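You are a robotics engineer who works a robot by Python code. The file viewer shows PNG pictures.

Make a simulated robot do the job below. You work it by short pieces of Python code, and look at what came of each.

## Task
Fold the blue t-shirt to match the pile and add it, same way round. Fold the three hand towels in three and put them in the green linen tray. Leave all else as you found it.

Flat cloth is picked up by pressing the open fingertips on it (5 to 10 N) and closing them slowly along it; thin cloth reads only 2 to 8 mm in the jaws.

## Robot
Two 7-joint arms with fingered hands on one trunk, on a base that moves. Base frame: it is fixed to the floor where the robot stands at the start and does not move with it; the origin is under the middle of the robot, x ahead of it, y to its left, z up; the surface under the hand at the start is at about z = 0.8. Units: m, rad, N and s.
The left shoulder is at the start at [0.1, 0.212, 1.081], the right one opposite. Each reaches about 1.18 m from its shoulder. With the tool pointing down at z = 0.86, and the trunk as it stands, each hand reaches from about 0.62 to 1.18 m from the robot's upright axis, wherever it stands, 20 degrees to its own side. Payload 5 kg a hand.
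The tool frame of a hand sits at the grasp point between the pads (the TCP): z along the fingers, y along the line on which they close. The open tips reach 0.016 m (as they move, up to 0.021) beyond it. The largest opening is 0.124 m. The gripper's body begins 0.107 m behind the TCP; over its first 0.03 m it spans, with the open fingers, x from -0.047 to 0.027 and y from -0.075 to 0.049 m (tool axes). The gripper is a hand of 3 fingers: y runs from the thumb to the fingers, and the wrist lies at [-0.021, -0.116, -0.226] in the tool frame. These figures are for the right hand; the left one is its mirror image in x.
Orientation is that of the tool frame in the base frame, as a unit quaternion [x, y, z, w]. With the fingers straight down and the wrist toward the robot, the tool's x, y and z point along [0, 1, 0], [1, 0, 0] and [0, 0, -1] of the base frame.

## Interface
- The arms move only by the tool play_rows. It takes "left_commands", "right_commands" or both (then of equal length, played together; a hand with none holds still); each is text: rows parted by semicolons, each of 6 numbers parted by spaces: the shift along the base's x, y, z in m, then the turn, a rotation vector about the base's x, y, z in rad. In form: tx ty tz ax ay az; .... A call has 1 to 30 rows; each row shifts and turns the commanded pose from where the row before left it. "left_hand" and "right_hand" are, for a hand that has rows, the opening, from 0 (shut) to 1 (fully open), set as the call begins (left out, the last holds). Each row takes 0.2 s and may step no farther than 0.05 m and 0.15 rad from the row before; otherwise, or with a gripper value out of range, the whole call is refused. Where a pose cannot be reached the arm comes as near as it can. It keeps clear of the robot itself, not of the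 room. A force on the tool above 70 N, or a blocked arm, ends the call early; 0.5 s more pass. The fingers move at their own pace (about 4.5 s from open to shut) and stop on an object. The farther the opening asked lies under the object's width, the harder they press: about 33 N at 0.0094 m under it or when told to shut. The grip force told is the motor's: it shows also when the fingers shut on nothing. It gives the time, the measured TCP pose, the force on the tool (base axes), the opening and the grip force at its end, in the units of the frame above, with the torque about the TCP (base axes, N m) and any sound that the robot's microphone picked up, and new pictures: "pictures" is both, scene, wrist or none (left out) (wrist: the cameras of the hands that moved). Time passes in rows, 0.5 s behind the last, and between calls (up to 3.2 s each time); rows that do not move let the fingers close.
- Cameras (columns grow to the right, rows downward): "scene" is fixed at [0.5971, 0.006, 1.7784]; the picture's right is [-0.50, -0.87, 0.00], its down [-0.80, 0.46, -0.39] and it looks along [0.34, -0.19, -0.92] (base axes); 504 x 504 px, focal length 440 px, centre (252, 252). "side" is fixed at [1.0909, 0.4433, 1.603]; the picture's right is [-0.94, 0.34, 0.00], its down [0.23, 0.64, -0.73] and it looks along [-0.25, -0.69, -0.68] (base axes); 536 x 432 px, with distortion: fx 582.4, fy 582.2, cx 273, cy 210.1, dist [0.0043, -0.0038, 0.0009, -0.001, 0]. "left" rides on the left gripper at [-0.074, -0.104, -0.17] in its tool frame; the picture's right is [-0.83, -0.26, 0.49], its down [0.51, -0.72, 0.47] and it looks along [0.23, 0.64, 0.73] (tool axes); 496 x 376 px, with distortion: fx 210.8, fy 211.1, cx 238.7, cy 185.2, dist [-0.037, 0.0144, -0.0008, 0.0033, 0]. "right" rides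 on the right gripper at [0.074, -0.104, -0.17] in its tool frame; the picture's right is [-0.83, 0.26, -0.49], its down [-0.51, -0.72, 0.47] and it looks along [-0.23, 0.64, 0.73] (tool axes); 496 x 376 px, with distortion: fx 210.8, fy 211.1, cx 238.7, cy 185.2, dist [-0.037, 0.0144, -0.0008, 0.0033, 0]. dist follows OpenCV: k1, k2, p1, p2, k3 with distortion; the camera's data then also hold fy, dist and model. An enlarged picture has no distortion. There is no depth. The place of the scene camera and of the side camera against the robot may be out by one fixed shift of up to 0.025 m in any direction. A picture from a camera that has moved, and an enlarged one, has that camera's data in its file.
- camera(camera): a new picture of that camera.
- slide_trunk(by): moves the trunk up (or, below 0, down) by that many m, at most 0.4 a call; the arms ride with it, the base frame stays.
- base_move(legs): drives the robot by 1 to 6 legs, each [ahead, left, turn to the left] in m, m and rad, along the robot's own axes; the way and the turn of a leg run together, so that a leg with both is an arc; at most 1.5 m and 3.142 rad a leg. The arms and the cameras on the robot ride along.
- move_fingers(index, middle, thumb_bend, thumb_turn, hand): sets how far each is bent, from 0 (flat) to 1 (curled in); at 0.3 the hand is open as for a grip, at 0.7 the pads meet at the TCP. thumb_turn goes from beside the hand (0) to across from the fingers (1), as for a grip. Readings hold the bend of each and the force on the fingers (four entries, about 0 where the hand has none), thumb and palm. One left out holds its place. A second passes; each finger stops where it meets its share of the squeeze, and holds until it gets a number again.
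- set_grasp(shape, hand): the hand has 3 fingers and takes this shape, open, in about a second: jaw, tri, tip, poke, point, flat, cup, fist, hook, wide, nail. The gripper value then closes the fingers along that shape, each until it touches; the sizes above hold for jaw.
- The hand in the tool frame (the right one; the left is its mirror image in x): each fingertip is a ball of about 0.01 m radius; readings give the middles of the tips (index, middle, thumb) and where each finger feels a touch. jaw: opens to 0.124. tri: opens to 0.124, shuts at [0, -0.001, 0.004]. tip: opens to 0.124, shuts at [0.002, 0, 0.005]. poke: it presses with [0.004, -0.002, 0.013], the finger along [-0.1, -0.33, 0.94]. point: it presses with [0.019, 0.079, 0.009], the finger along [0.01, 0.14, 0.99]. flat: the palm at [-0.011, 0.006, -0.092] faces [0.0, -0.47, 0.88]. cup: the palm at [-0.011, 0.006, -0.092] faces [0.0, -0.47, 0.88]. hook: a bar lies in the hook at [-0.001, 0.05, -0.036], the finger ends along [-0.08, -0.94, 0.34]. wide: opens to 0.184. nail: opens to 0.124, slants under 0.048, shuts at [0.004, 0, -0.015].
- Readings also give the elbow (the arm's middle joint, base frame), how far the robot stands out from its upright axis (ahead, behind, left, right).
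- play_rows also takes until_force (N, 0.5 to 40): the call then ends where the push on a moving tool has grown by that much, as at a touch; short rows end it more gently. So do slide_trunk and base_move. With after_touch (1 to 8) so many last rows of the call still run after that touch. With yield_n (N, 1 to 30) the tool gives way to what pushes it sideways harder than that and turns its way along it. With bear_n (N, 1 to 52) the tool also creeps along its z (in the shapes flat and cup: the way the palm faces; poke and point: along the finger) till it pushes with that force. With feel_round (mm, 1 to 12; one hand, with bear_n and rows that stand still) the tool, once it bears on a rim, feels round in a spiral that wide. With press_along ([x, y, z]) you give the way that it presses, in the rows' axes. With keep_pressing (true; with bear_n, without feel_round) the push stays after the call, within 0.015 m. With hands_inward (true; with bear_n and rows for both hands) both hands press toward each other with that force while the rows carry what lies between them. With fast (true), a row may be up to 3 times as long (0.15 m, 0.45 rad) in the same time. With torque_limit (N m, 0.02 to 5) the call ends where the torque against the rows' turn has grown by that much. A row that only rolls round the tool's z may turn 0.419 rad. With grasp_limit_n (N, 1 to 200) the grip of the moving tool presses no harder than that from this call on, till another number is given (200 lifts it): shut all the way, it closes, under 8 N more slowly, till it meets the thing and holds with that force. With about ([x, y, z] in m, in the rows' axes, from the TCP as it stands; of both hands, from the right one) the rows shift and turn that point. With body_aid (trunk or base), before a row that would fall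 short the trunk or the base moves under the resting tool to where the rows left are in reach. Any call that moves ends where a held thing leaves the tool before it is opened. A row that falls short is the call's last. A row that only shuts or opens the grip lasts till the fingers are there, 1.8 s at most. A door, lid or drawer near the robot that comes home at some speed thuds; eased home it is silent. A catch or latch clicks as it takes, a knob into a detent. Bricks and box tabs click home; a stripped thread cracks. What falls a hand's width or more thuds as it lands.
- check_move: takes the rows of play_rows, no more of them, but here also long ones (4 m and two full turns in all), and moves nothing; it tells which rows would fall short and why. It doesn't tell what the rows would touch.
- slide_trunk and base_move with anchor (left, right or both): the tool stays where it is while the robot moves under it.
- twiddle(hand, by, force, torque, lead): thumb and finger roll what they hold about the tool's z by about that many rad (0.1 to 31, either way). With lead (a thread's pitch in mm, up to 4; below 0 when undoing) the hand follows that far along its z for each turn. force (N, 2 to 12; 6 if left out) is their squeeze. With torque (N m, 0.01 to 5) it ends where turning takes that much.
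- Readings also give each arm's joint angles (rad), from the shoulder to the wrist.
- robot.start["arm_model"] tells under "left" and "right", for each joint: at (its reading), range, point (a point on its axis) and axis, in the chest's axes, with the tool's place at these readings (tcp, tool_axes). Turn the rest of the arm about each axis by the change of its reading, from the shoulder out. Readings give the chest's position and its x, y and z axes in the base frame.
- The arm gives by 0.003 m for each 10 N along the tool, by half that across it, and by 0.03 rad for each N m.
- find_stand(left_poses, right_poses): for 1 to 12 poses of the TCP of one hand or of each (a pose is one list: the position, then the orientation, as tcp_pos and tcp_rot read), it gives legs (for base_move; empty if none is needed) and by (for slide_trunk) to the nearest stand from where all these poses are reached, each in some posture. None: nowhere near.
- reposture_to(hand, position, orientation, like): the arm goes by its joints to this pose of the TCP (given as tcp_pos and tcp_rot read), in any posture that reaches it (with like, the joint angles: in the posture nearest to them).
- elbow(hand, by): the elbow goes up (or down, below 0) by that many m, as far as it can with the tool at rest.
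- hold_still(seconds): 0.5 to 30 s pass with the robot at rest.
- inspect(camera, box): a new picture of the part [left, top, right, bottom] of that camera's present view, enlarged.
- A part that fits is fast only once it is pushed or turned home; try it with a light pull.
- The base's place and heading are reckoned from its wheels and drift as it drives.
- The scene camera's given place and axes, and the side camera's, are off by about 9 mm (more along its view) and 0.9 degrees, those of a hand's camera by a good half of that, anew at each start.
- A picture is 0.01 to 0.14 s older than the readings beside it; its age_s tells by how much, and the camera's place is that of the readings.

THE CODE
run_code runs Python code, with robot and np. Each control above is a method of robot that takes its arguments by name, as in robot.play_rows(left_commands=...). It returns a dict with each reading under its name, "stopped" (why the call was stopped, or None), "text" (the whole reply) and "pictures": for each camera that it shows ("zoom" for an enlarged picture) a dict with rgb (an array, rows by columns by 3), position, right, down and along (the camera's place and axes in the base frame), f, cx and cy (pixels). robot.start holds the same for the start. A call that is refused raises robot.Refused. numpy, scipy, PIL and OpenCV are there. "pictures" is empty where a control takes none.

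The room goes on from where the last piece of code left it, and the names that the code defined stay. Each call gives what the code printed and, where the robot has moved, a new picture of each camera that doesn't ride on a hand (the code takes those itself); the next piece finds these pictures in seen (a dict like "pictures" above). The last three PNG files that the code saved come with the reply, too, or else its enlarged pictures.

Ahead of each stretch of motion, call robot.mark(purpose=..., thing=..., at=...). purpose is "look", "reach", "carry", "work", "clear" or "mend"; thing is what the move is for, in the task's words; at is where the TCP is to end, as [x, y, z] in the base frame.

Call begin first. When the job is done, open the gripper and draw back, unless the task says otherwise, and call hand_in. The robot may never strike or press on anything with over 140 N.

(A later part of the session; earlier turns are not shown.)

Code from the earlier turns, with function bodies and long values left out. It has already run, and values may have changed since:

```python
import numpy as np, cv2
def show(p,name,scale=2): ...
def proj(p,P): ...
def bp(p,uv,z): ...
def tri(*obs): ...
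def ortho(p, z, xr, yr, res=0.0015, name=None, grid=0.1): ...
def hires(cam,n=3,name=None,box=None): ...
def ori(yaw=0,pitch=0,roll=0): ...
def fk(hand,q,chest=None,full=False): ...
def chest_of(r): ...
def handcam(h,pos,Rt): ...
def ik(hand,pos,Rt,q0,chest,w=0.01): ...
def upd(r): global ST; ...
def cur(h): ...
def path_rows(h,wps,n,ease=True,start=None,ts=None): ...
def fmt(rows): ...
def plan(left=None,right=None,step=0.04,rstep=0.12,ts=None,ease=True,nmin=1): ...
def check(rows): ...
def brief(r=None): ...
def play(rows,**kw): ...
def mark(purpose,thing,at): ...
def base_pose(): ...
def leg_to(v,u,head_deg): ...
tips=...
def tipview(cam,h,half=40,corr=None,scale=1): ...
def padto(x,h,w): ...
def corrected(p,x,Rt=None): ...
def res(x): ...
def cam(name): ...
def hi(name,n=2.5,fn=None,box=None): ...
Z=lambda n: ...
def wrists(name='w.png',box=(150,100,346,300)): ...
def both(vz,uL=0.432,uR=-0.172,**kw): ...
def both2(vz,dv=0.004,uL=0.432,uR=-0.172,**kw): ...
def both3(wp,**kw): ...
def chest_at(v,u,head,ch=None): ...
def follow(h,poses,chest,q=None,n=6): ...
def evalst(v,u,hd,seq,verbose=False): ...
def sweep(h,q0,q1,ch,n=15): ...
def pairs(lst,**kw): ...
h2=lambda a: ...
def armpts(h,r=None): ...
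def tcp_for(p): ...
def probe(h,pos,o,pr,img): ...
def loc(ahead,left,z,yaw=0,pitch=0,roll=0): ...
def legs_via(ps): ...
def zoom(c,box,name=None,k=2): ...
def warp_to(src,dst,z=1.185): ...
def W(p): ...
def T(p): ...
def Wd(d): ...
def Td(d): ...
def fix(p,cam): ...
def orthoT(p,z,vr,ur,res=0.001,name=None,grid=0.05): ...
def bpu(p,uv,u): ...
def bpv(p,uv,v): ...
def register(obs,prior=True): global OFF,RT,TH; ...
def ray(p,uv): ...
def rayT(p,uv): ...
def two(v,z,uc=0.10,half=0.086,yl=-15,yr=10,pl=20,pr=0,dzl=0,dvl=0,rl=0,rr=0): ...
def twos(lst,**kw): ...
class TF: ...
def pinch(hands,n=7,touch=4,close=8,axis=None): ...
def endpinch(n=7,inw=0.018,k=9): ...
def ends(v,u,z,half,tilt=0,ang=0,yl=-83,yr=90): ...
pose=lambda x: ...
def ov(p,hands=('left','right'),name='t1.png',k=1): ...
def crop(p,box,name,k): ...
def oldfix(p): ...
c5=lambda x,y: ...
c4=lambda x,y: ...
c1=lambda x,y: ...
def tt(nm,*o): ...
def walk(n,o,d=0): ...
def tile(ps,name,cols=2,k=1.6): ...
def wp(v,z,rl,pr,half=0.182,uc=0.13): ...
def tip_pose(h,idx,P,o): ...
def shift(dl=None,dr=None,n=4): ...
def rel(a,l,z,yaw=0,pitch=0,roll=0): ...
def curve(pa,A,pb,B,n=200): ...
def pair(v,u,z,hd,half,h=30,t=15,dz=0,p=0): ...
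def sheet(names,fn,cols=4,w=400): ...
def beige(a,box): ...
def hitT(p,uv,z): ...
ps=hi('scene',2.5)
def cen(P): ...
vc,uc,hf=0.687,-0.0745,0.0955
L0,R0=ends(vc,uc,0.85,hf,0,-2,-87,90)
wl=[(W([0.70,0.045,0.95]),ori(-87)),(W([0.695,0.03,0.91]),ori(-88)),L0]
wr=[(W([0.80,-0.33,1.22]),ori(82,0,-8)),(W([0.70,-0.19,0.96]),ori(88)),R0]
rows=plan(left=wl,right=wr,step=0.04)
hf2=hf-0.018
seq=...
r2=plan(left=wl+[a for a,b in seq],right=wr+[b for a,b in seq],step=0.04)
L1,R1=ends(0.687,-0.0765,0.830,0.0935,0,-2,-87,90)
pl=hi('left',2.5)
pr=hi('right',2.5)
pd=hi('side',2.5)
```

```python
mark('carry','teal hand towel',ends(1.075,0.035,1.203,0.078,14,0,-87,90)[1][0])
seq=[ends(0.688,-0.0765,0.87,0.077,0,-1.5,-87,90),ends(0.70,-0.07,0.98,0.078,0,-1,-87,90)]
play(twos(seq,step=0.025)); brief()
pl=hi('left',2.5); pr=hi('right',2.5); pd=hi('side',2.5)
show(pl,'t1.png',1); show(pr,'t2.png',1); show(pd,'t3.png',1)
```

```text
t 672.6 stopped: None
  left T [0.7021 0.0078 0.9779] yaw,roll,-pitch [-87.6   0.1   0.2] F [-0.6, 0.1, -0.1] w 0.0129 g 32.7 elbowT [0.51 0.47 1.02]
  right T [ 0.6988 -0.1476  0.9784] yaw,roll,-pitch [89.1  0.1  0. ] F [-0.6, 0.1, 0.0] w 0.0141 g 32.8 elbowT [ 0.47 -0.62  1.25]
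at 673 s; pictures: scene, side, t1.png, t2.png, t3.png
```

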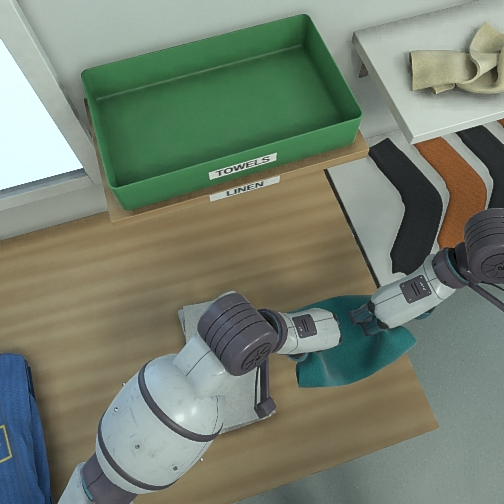

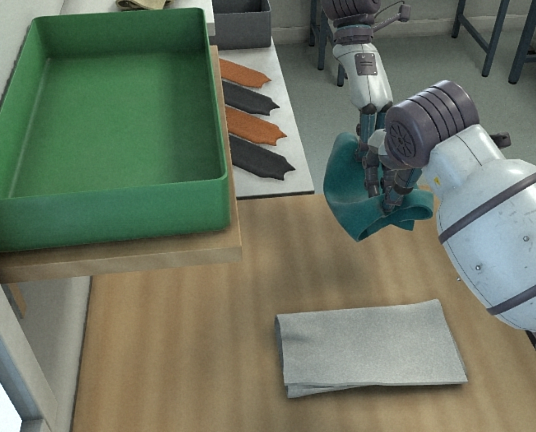

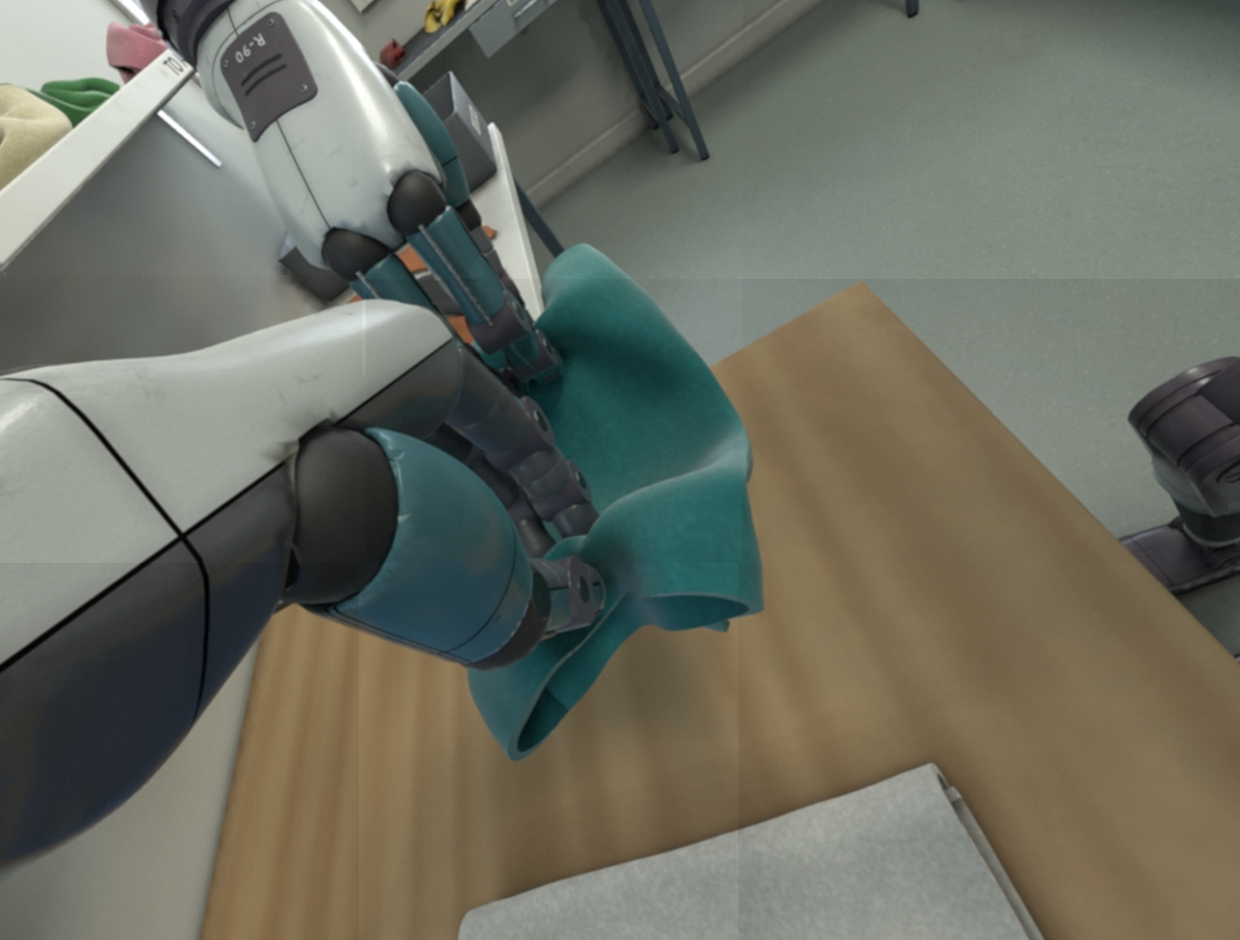

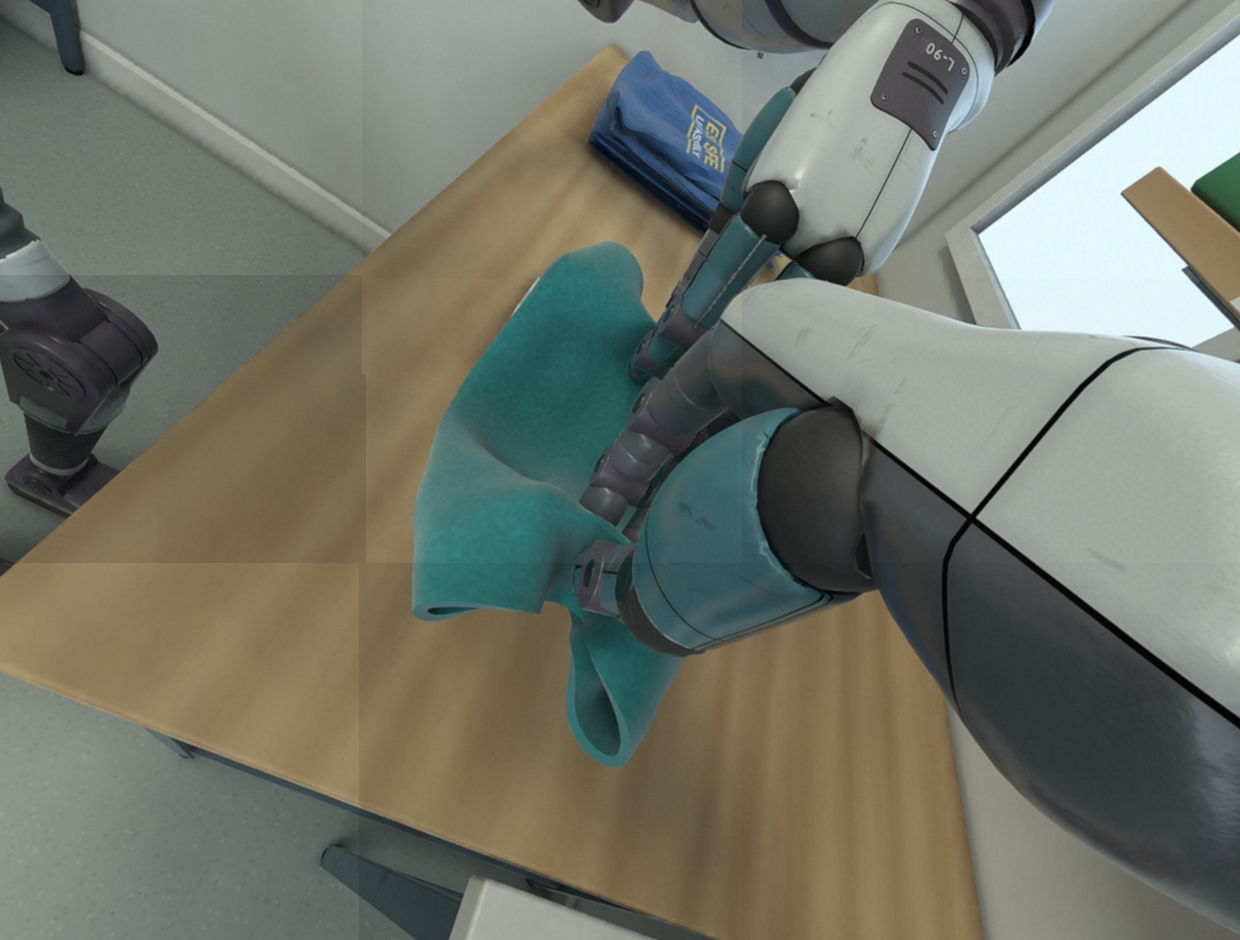

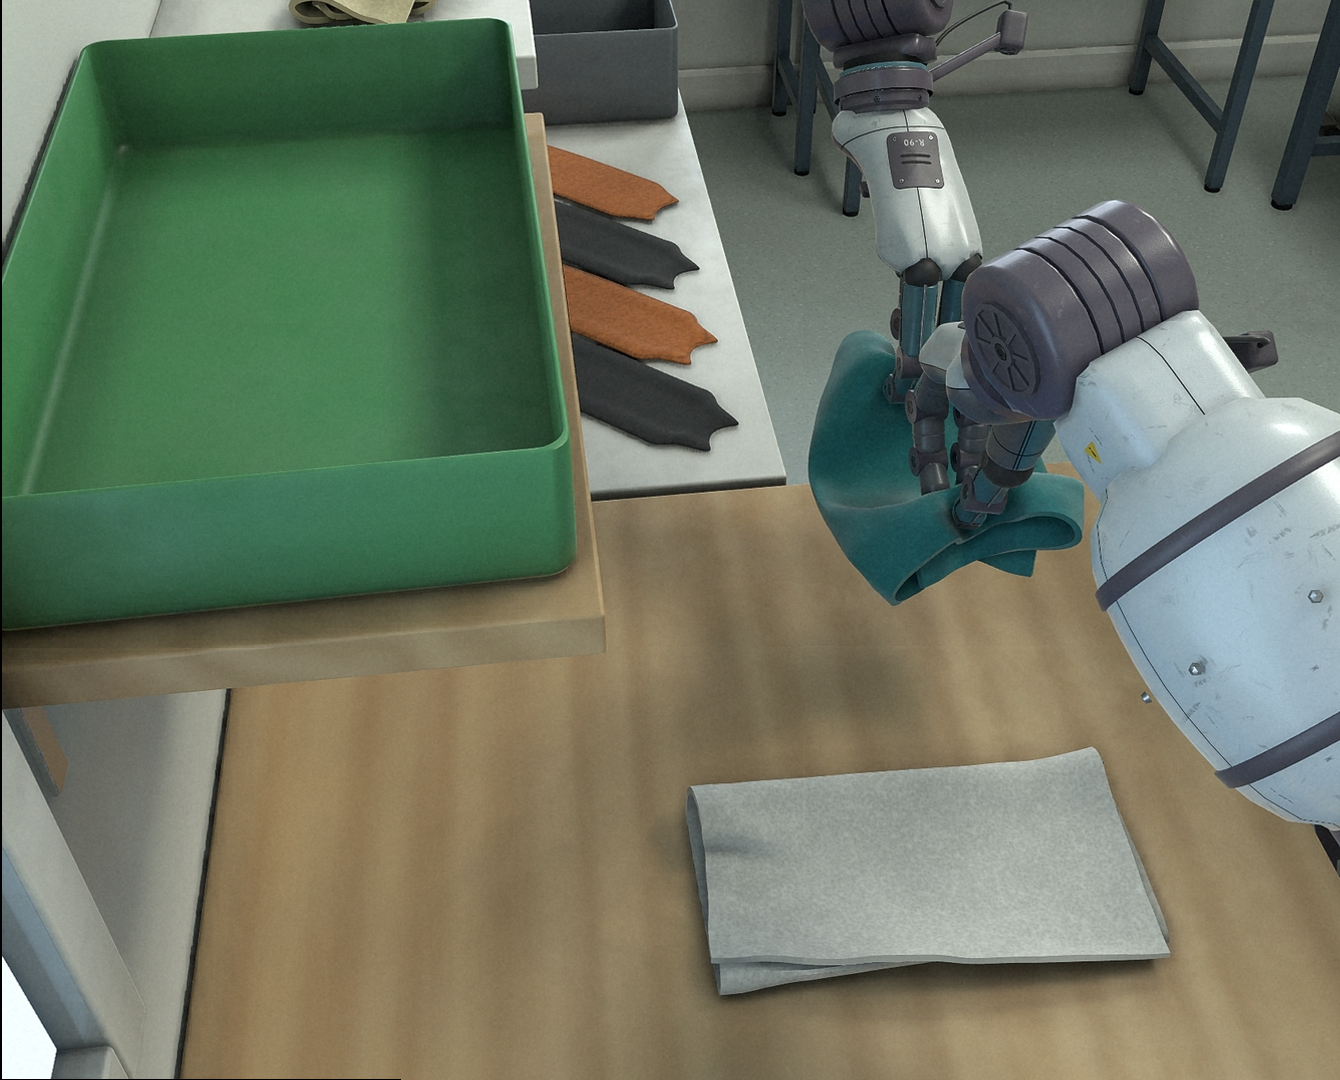

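```python
seq=[ends(0.73,-0.04,1.18,0.080,3,0,-87,90),ends(0.80,-0.01,1.31,0.081,6,0,-87,90),ends(0.93,0.02,1.345,0.082,8,0,-87,90),ends(1.045,0.035,1.32,0.082,8,0,-87,90),ends(1.066,0.035,1.275,0.082,8,0,-87,90)]
fin=[ends(1.068,0.035,1.225,0.082,8,0,-87,90),ends(1.082,0.035,1.193,0.082,8,0,-87,90)]
print(check(twos(seq+fin,step=0.04)))
rows=twos(seq,step=0.035); print(len(rows['left']))
play(rows); brief()
for h in('left','right'): print(h,T(np.array(armpts(h))).round(3))
pl=hi('left',2.5); pr=hi('right',2.5); ps=hi('scene',2.5)
show(pl,'t1.png',1); show(pr,'t2.png',1); show(ps,'t3.png',1)
```

```text
every row is in reach
left fingertips at the last pose, as now bent (base frame): [[1.124, -0.198, 1.186], [1.145, -0.204, 1.191], [1.137, -0.176, 1.19]]
right fingertips at the last pose, as now bent (base frame): [[1.093, -0.309, 1.187], [1.115, -0.315, 1.19], [1.092, -0.336, 1.191]]
24
t 678.1 stopped: None
  left T [1.0651 0.117  1.2748] yaw,roll,-pitch [-87.    8.1  -0.1] F [-0.6, 0.2, 0.1] w 0.0129 g 33.0 elbowT [0.67 0.34 1.29]
  right T [ 1.0653 -0.0473  1.2753] yaw,roll,-pitch [89.8 -7.9 -0.3] F [-0.3, 0.4, 0.2] w 0.0141 g 33.1 elbowT [ 0.66 -0.33  1.38]
Traceback (most recent call last):
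  File "code271", line 6, in <module>
    for h in('left','right'): print(h,T(np.array(armpts(h))).round(3))
                                      ~^^^^^^^^^^^^^^^^^^^^^
  File "code93", line 4, in T
    def T(p): return RT.inv().apply(np.asarray(p,float)-OFF)
                                    ~~~~~~~~~~^^^^^^^^^
TypeError: float() argument must be a string or a real number, not 'dict'
at 678 s; pictures: scene, side
```

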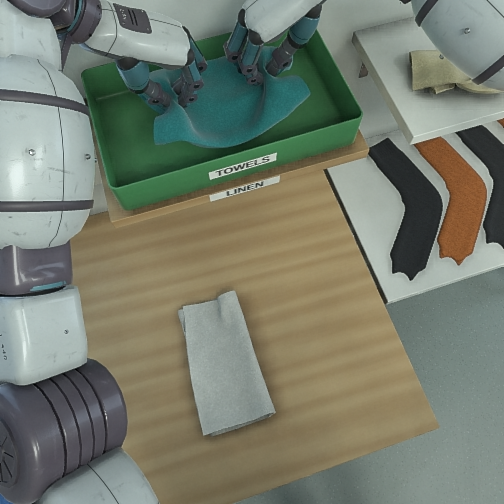

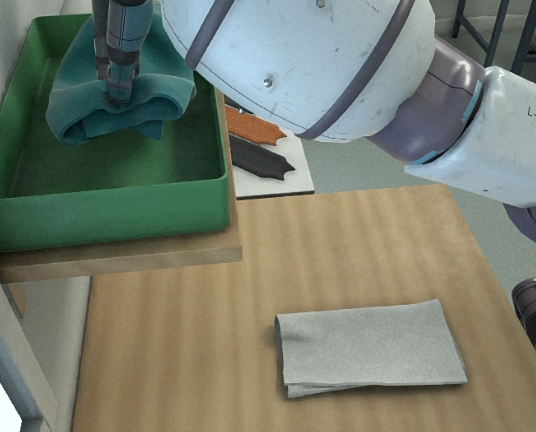

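```python
for h in('left','right'):
    a=armpts(h); print(h,{k:np.round(v,3) for k,v in a.items()})
pl=hi('left',2.5); pr=hi('right',2.5); ps=hi('scene',2.5); pd=hi('side',2.5)
show(pd,'t1.png',1); show(pr,'t2.png',1); show(ps,'t3.png',1)
```

```text
left {'elbow': array([0.672, 0.338, 1.293]), 'bulge': array([0.905, 0.273, 1.422]), 'wrist': array([1.048, 0.234, 1.502])}
right {'elbow': array([ 0.663, -0.331,  1.379]), 'bulge': array([ 0.906, -0.227,  1.454]), 'wrist': array([ 1.055, -0.164,  1.501])}
at 679 s; pictures: t1.png, t2.png, t3.png
```

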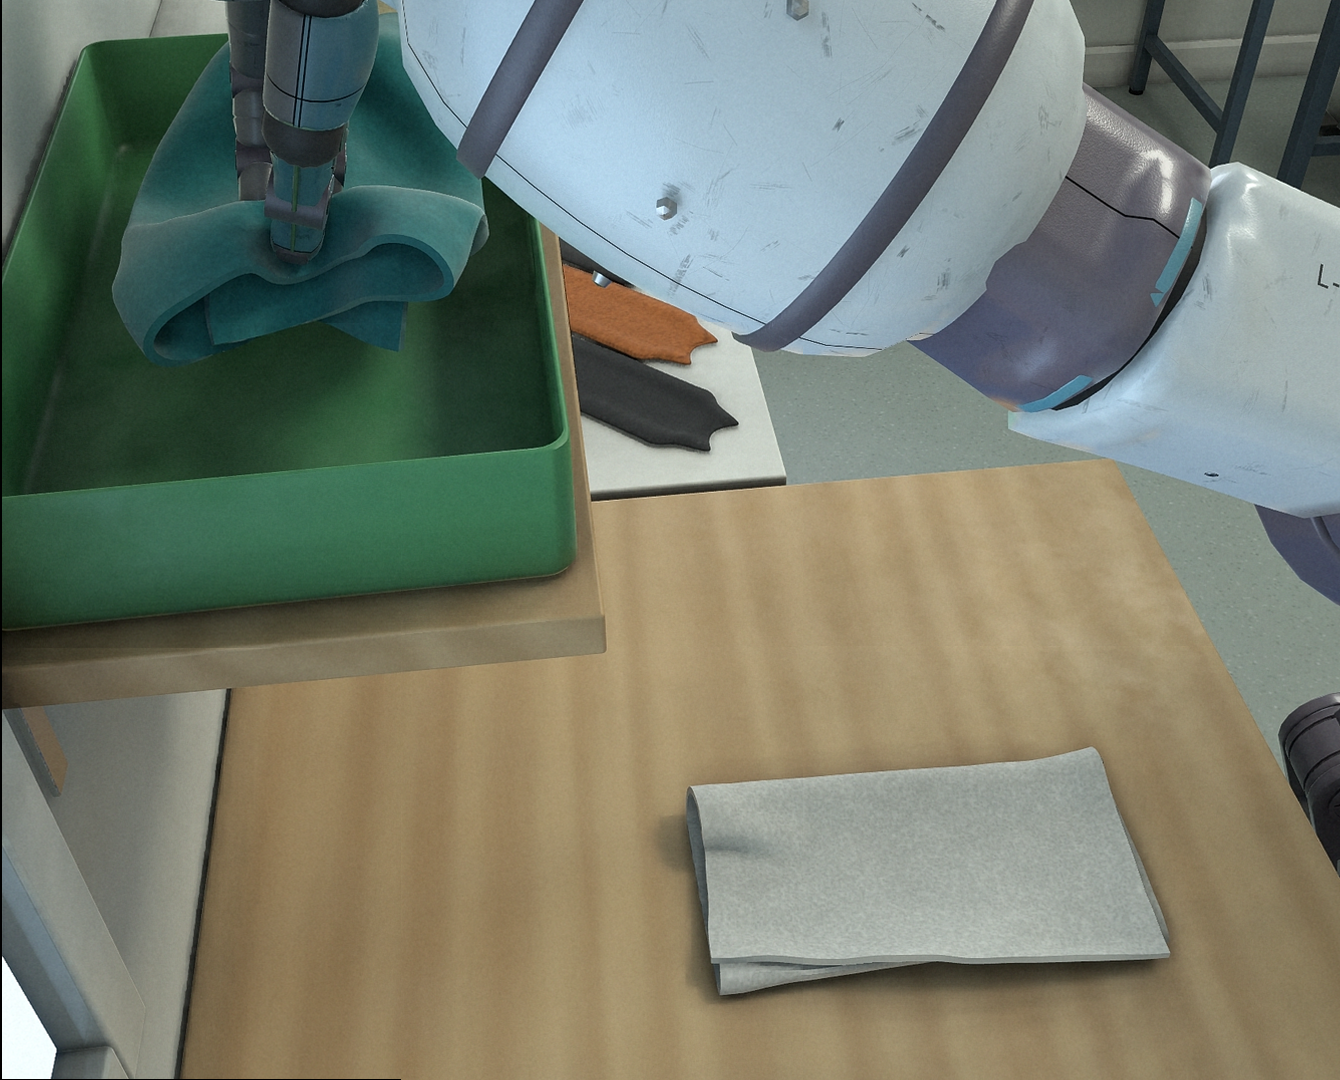

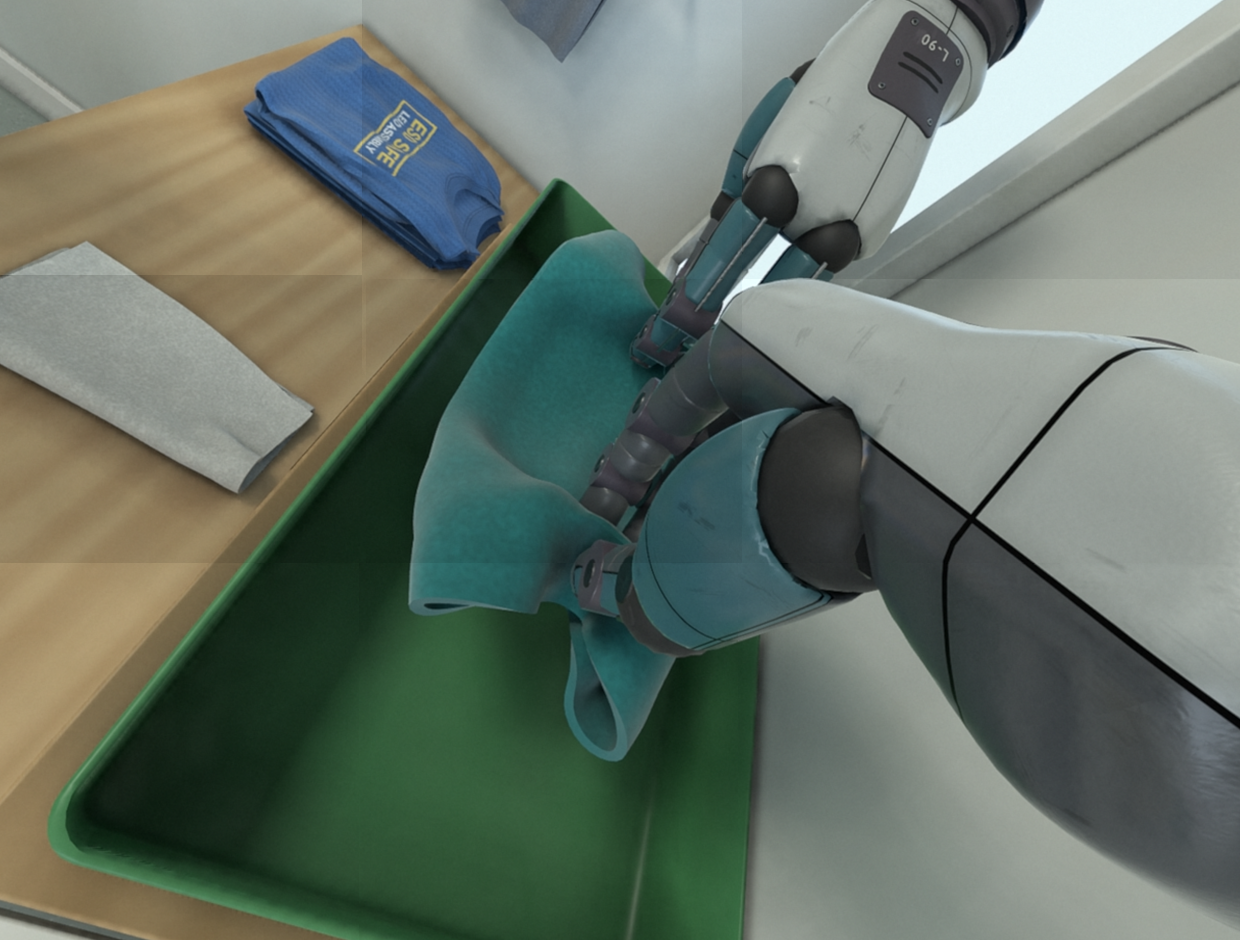

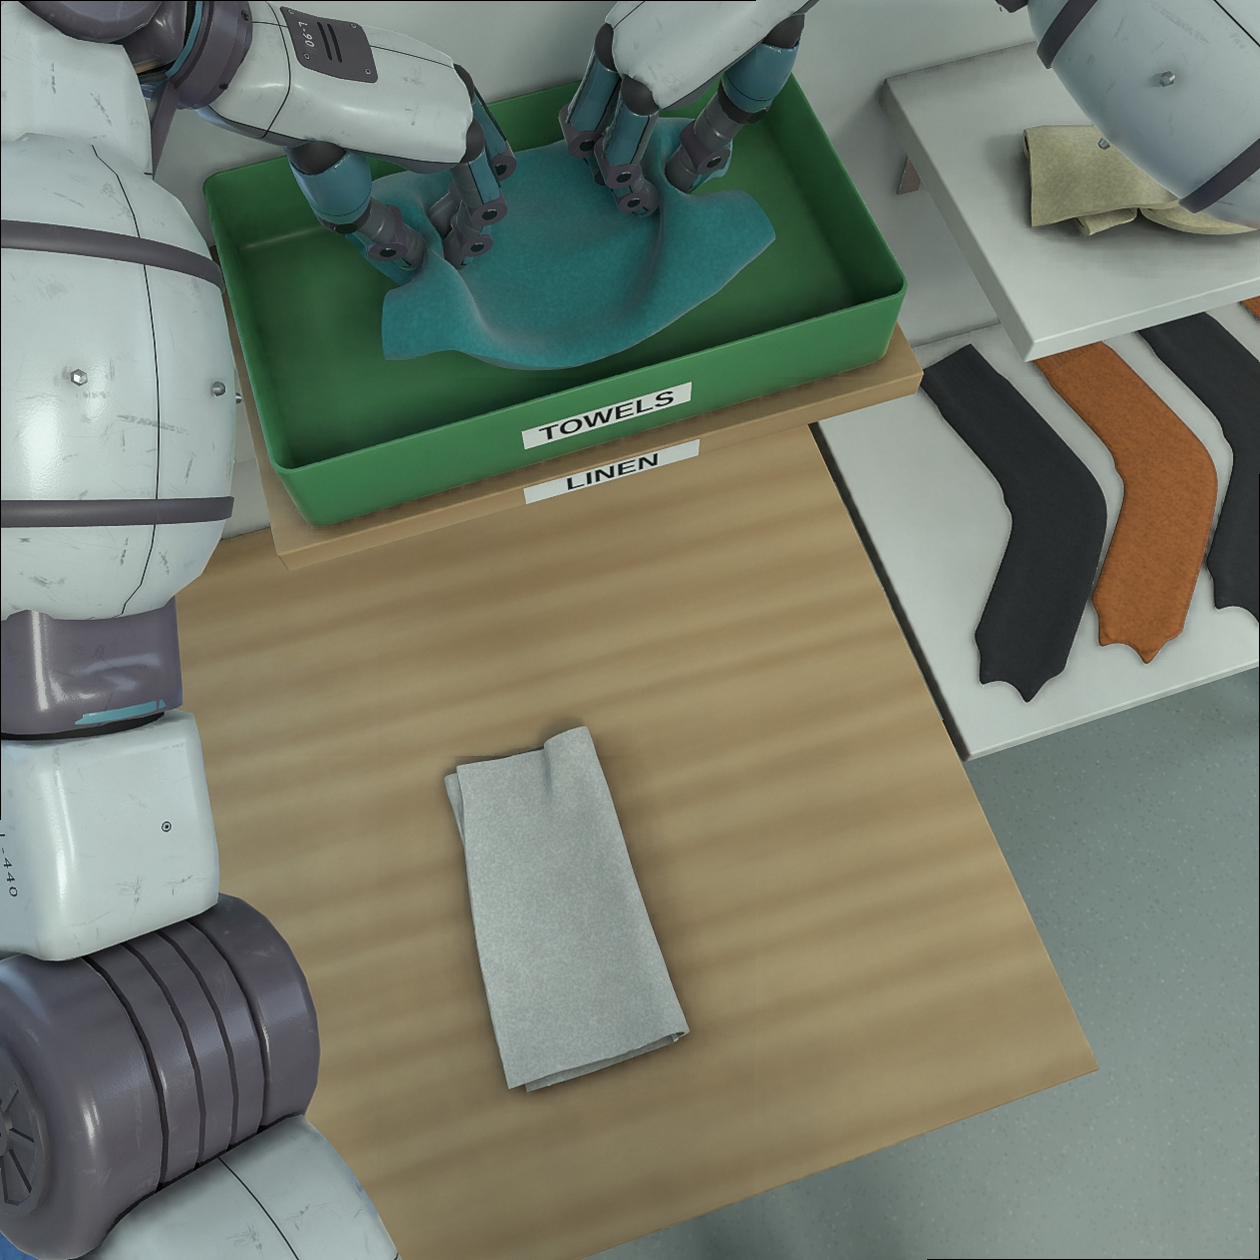

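```python
fin=[ends(1.067,0.035,1.235,0.082,8,0,-87,90),ends(1.074,0.035,1.212,0.082,7,0,-87,90),ends(1.083,0.035,1.196,0.082,6,0,-87,90)]
play(twos(fin,step=0.016)); brief()
for h in('left','right'): print(h,armpts(h))
pl=hi('left',2.5); pr=hi('right',2.5); ps=hi('scene',2.5); pd=hi('side',2.5)
show(pd,'t1.png',1); show(pr,'t2.png',1); show(pl,'t3.png',1)
```

```text
t 680.8 stopped: None
  left T [1.0828 0.1175 1.1975] yaw,roll,-pitch [-87.    5.9  -0.6] F [-1.5, 1.1, 4.4] w 0.0129 g 33.1 elbowT [0.67 0.33 1.26]
  right T [ 1.0822 -0.0467  1.1978] yaw,roll,-pitch [90.1 -5.8 -0.1] F [-1.1, -0.2, 3.7] w 0.0141 g 33.4 elbowT [ 0.67 -0.32  1.34]
left {'elbow': array([0.673, 0.329, 1.261]), 'bulge': array([0.922, 0.271, 1.362]), 'wrist': array([1.075, 0.235, 1.423])}
right {'elbow': array([ 0.673, -0.314,  1.34 ]), 'bulge': array([ 0.926, -0.221,  1.393]), 'wrist': array([ 1.081, -0.163,  1.424])}
at 694 s; pictures: scene, side, t1.png, t2.png, t3.png
```

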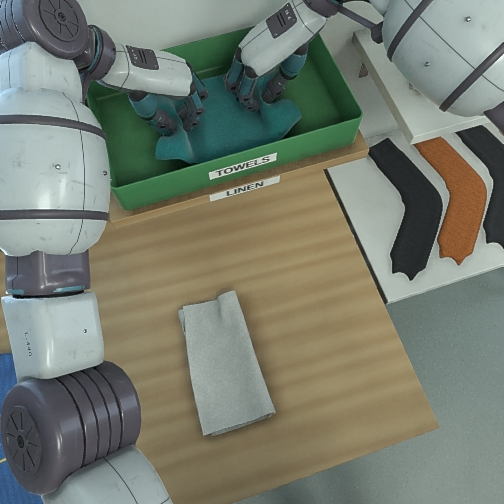

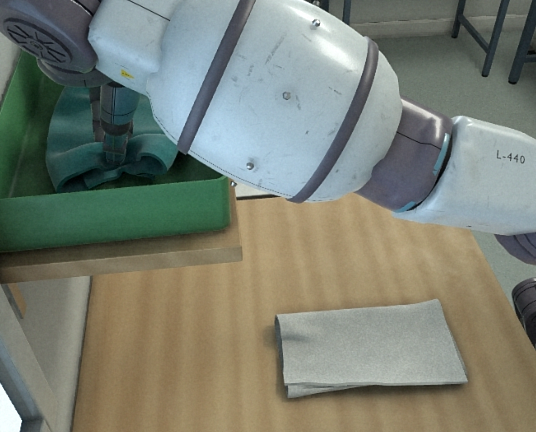

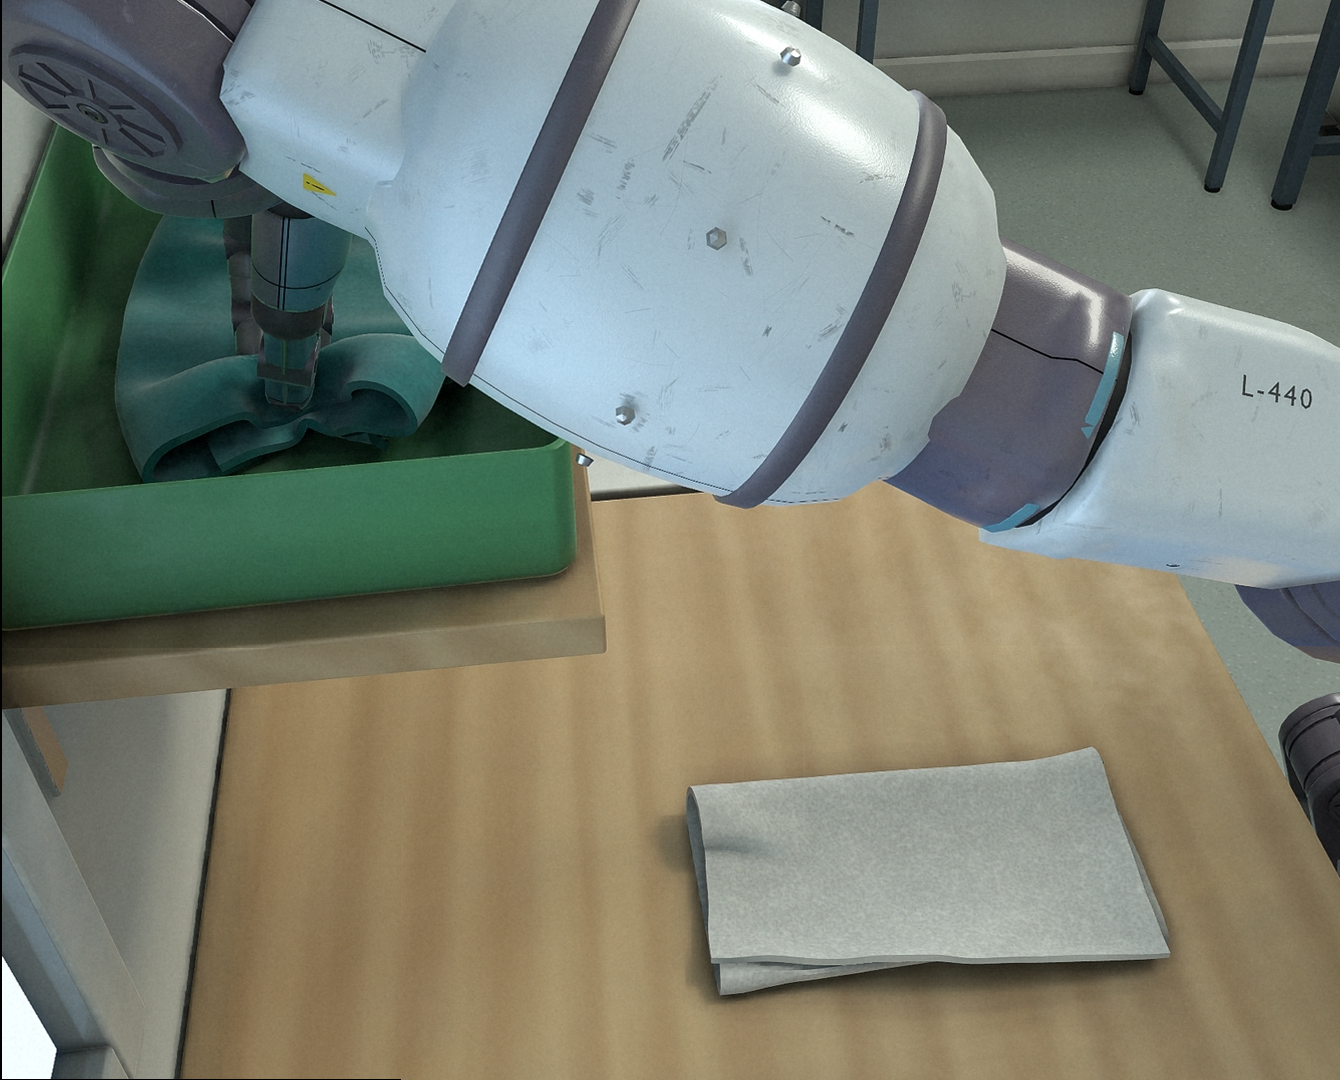

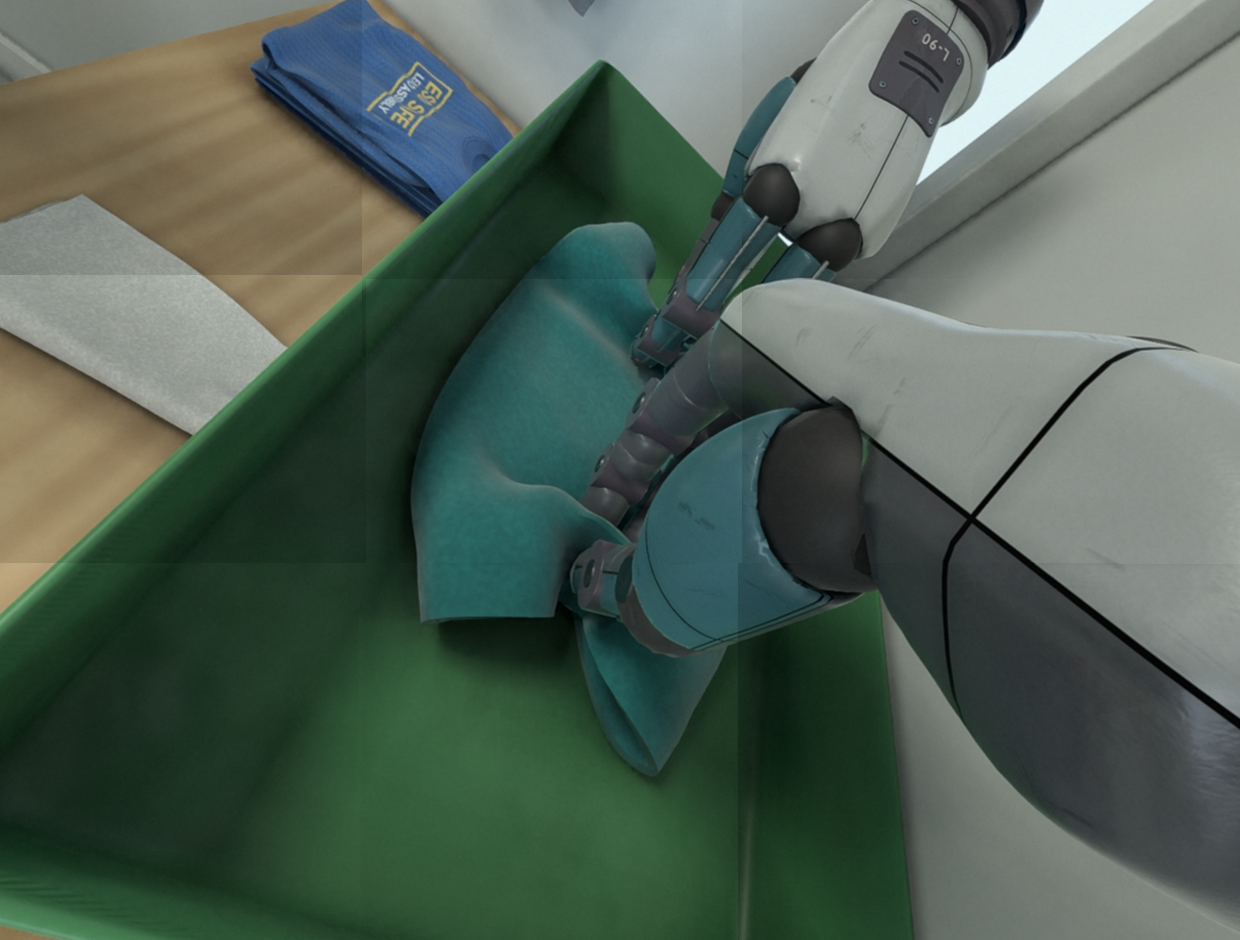

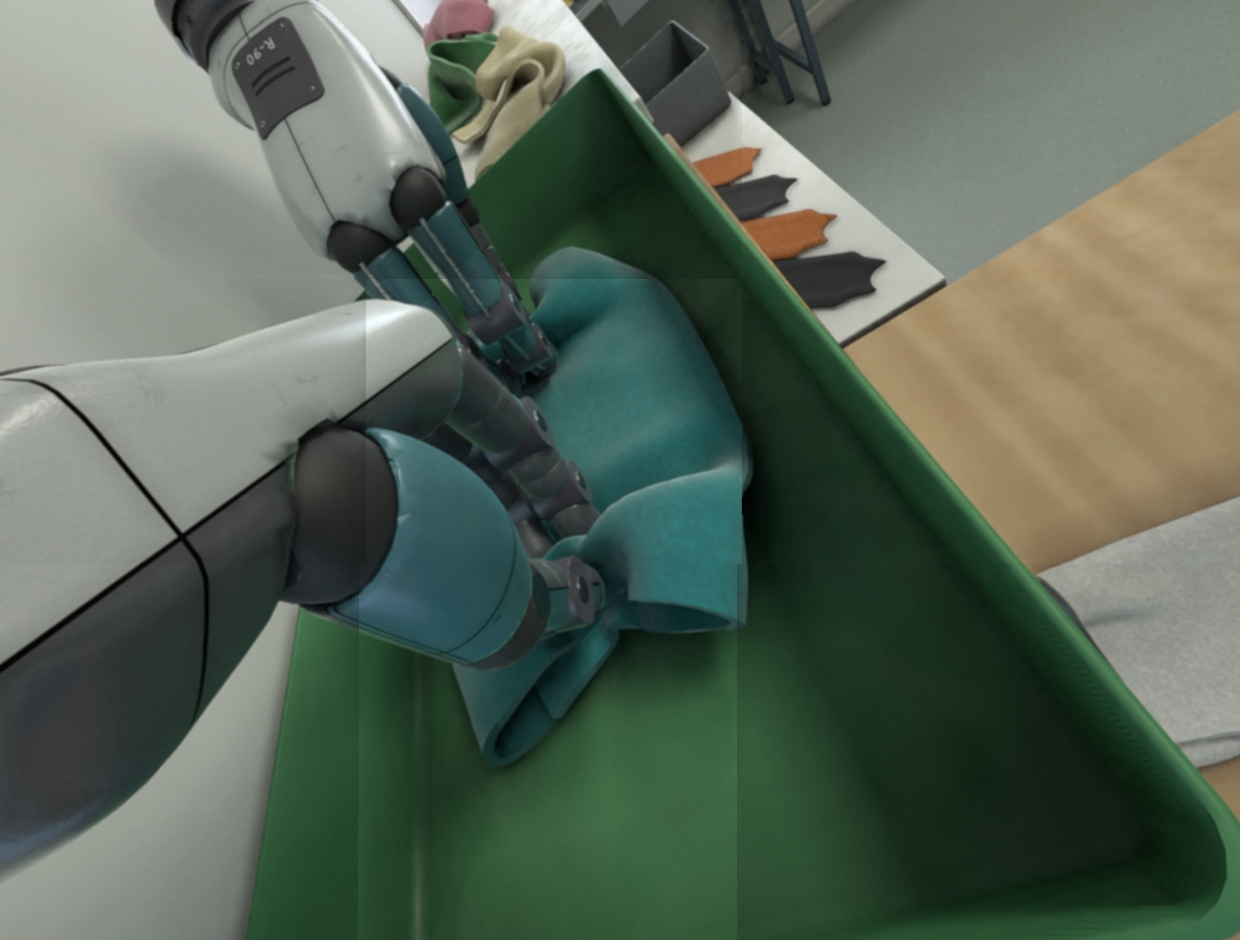

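```python
mark('clear','teal hand towel',ends(1.075,0.035,1.27,0.1,6,0,-87,90)[1][0])
rows=twos([ends(1.083,0.035,1.1965,0.097,6,0,-87,90)],nmin=8,ease=False)
play(rows,left_hand=0.44,right_hand=0.44); brief()
pl=hi('left',2.5); pr=hi('right',2.5); pd=hi('side',2.5)
show(pd,'t1.png',1); show(pr,'t2.png',1); show(pl,'t3.png',1)
```

```text
t 696.0 stopped: None
  left T [1.0835 0.1308 1.1963] yaw,roll,-pitch [-87.    6.   -0.8] F [-0.7, -1.6, 2.4] w 0.0308 g 2.1 elbowT [0.67 0.34 1.26]
  right T [ 1.0831 -0.0618  1.1951] yaw,roll,-pitch [90.  -5.9 -0.1] F [-0.4, 1.5, 2.2] w 0.0361 g 3.7 elbowT [ 0.67 -0.32  1.34]
at 696 s; pictures: scene, side, t1.png, t2.png, t3.png
```

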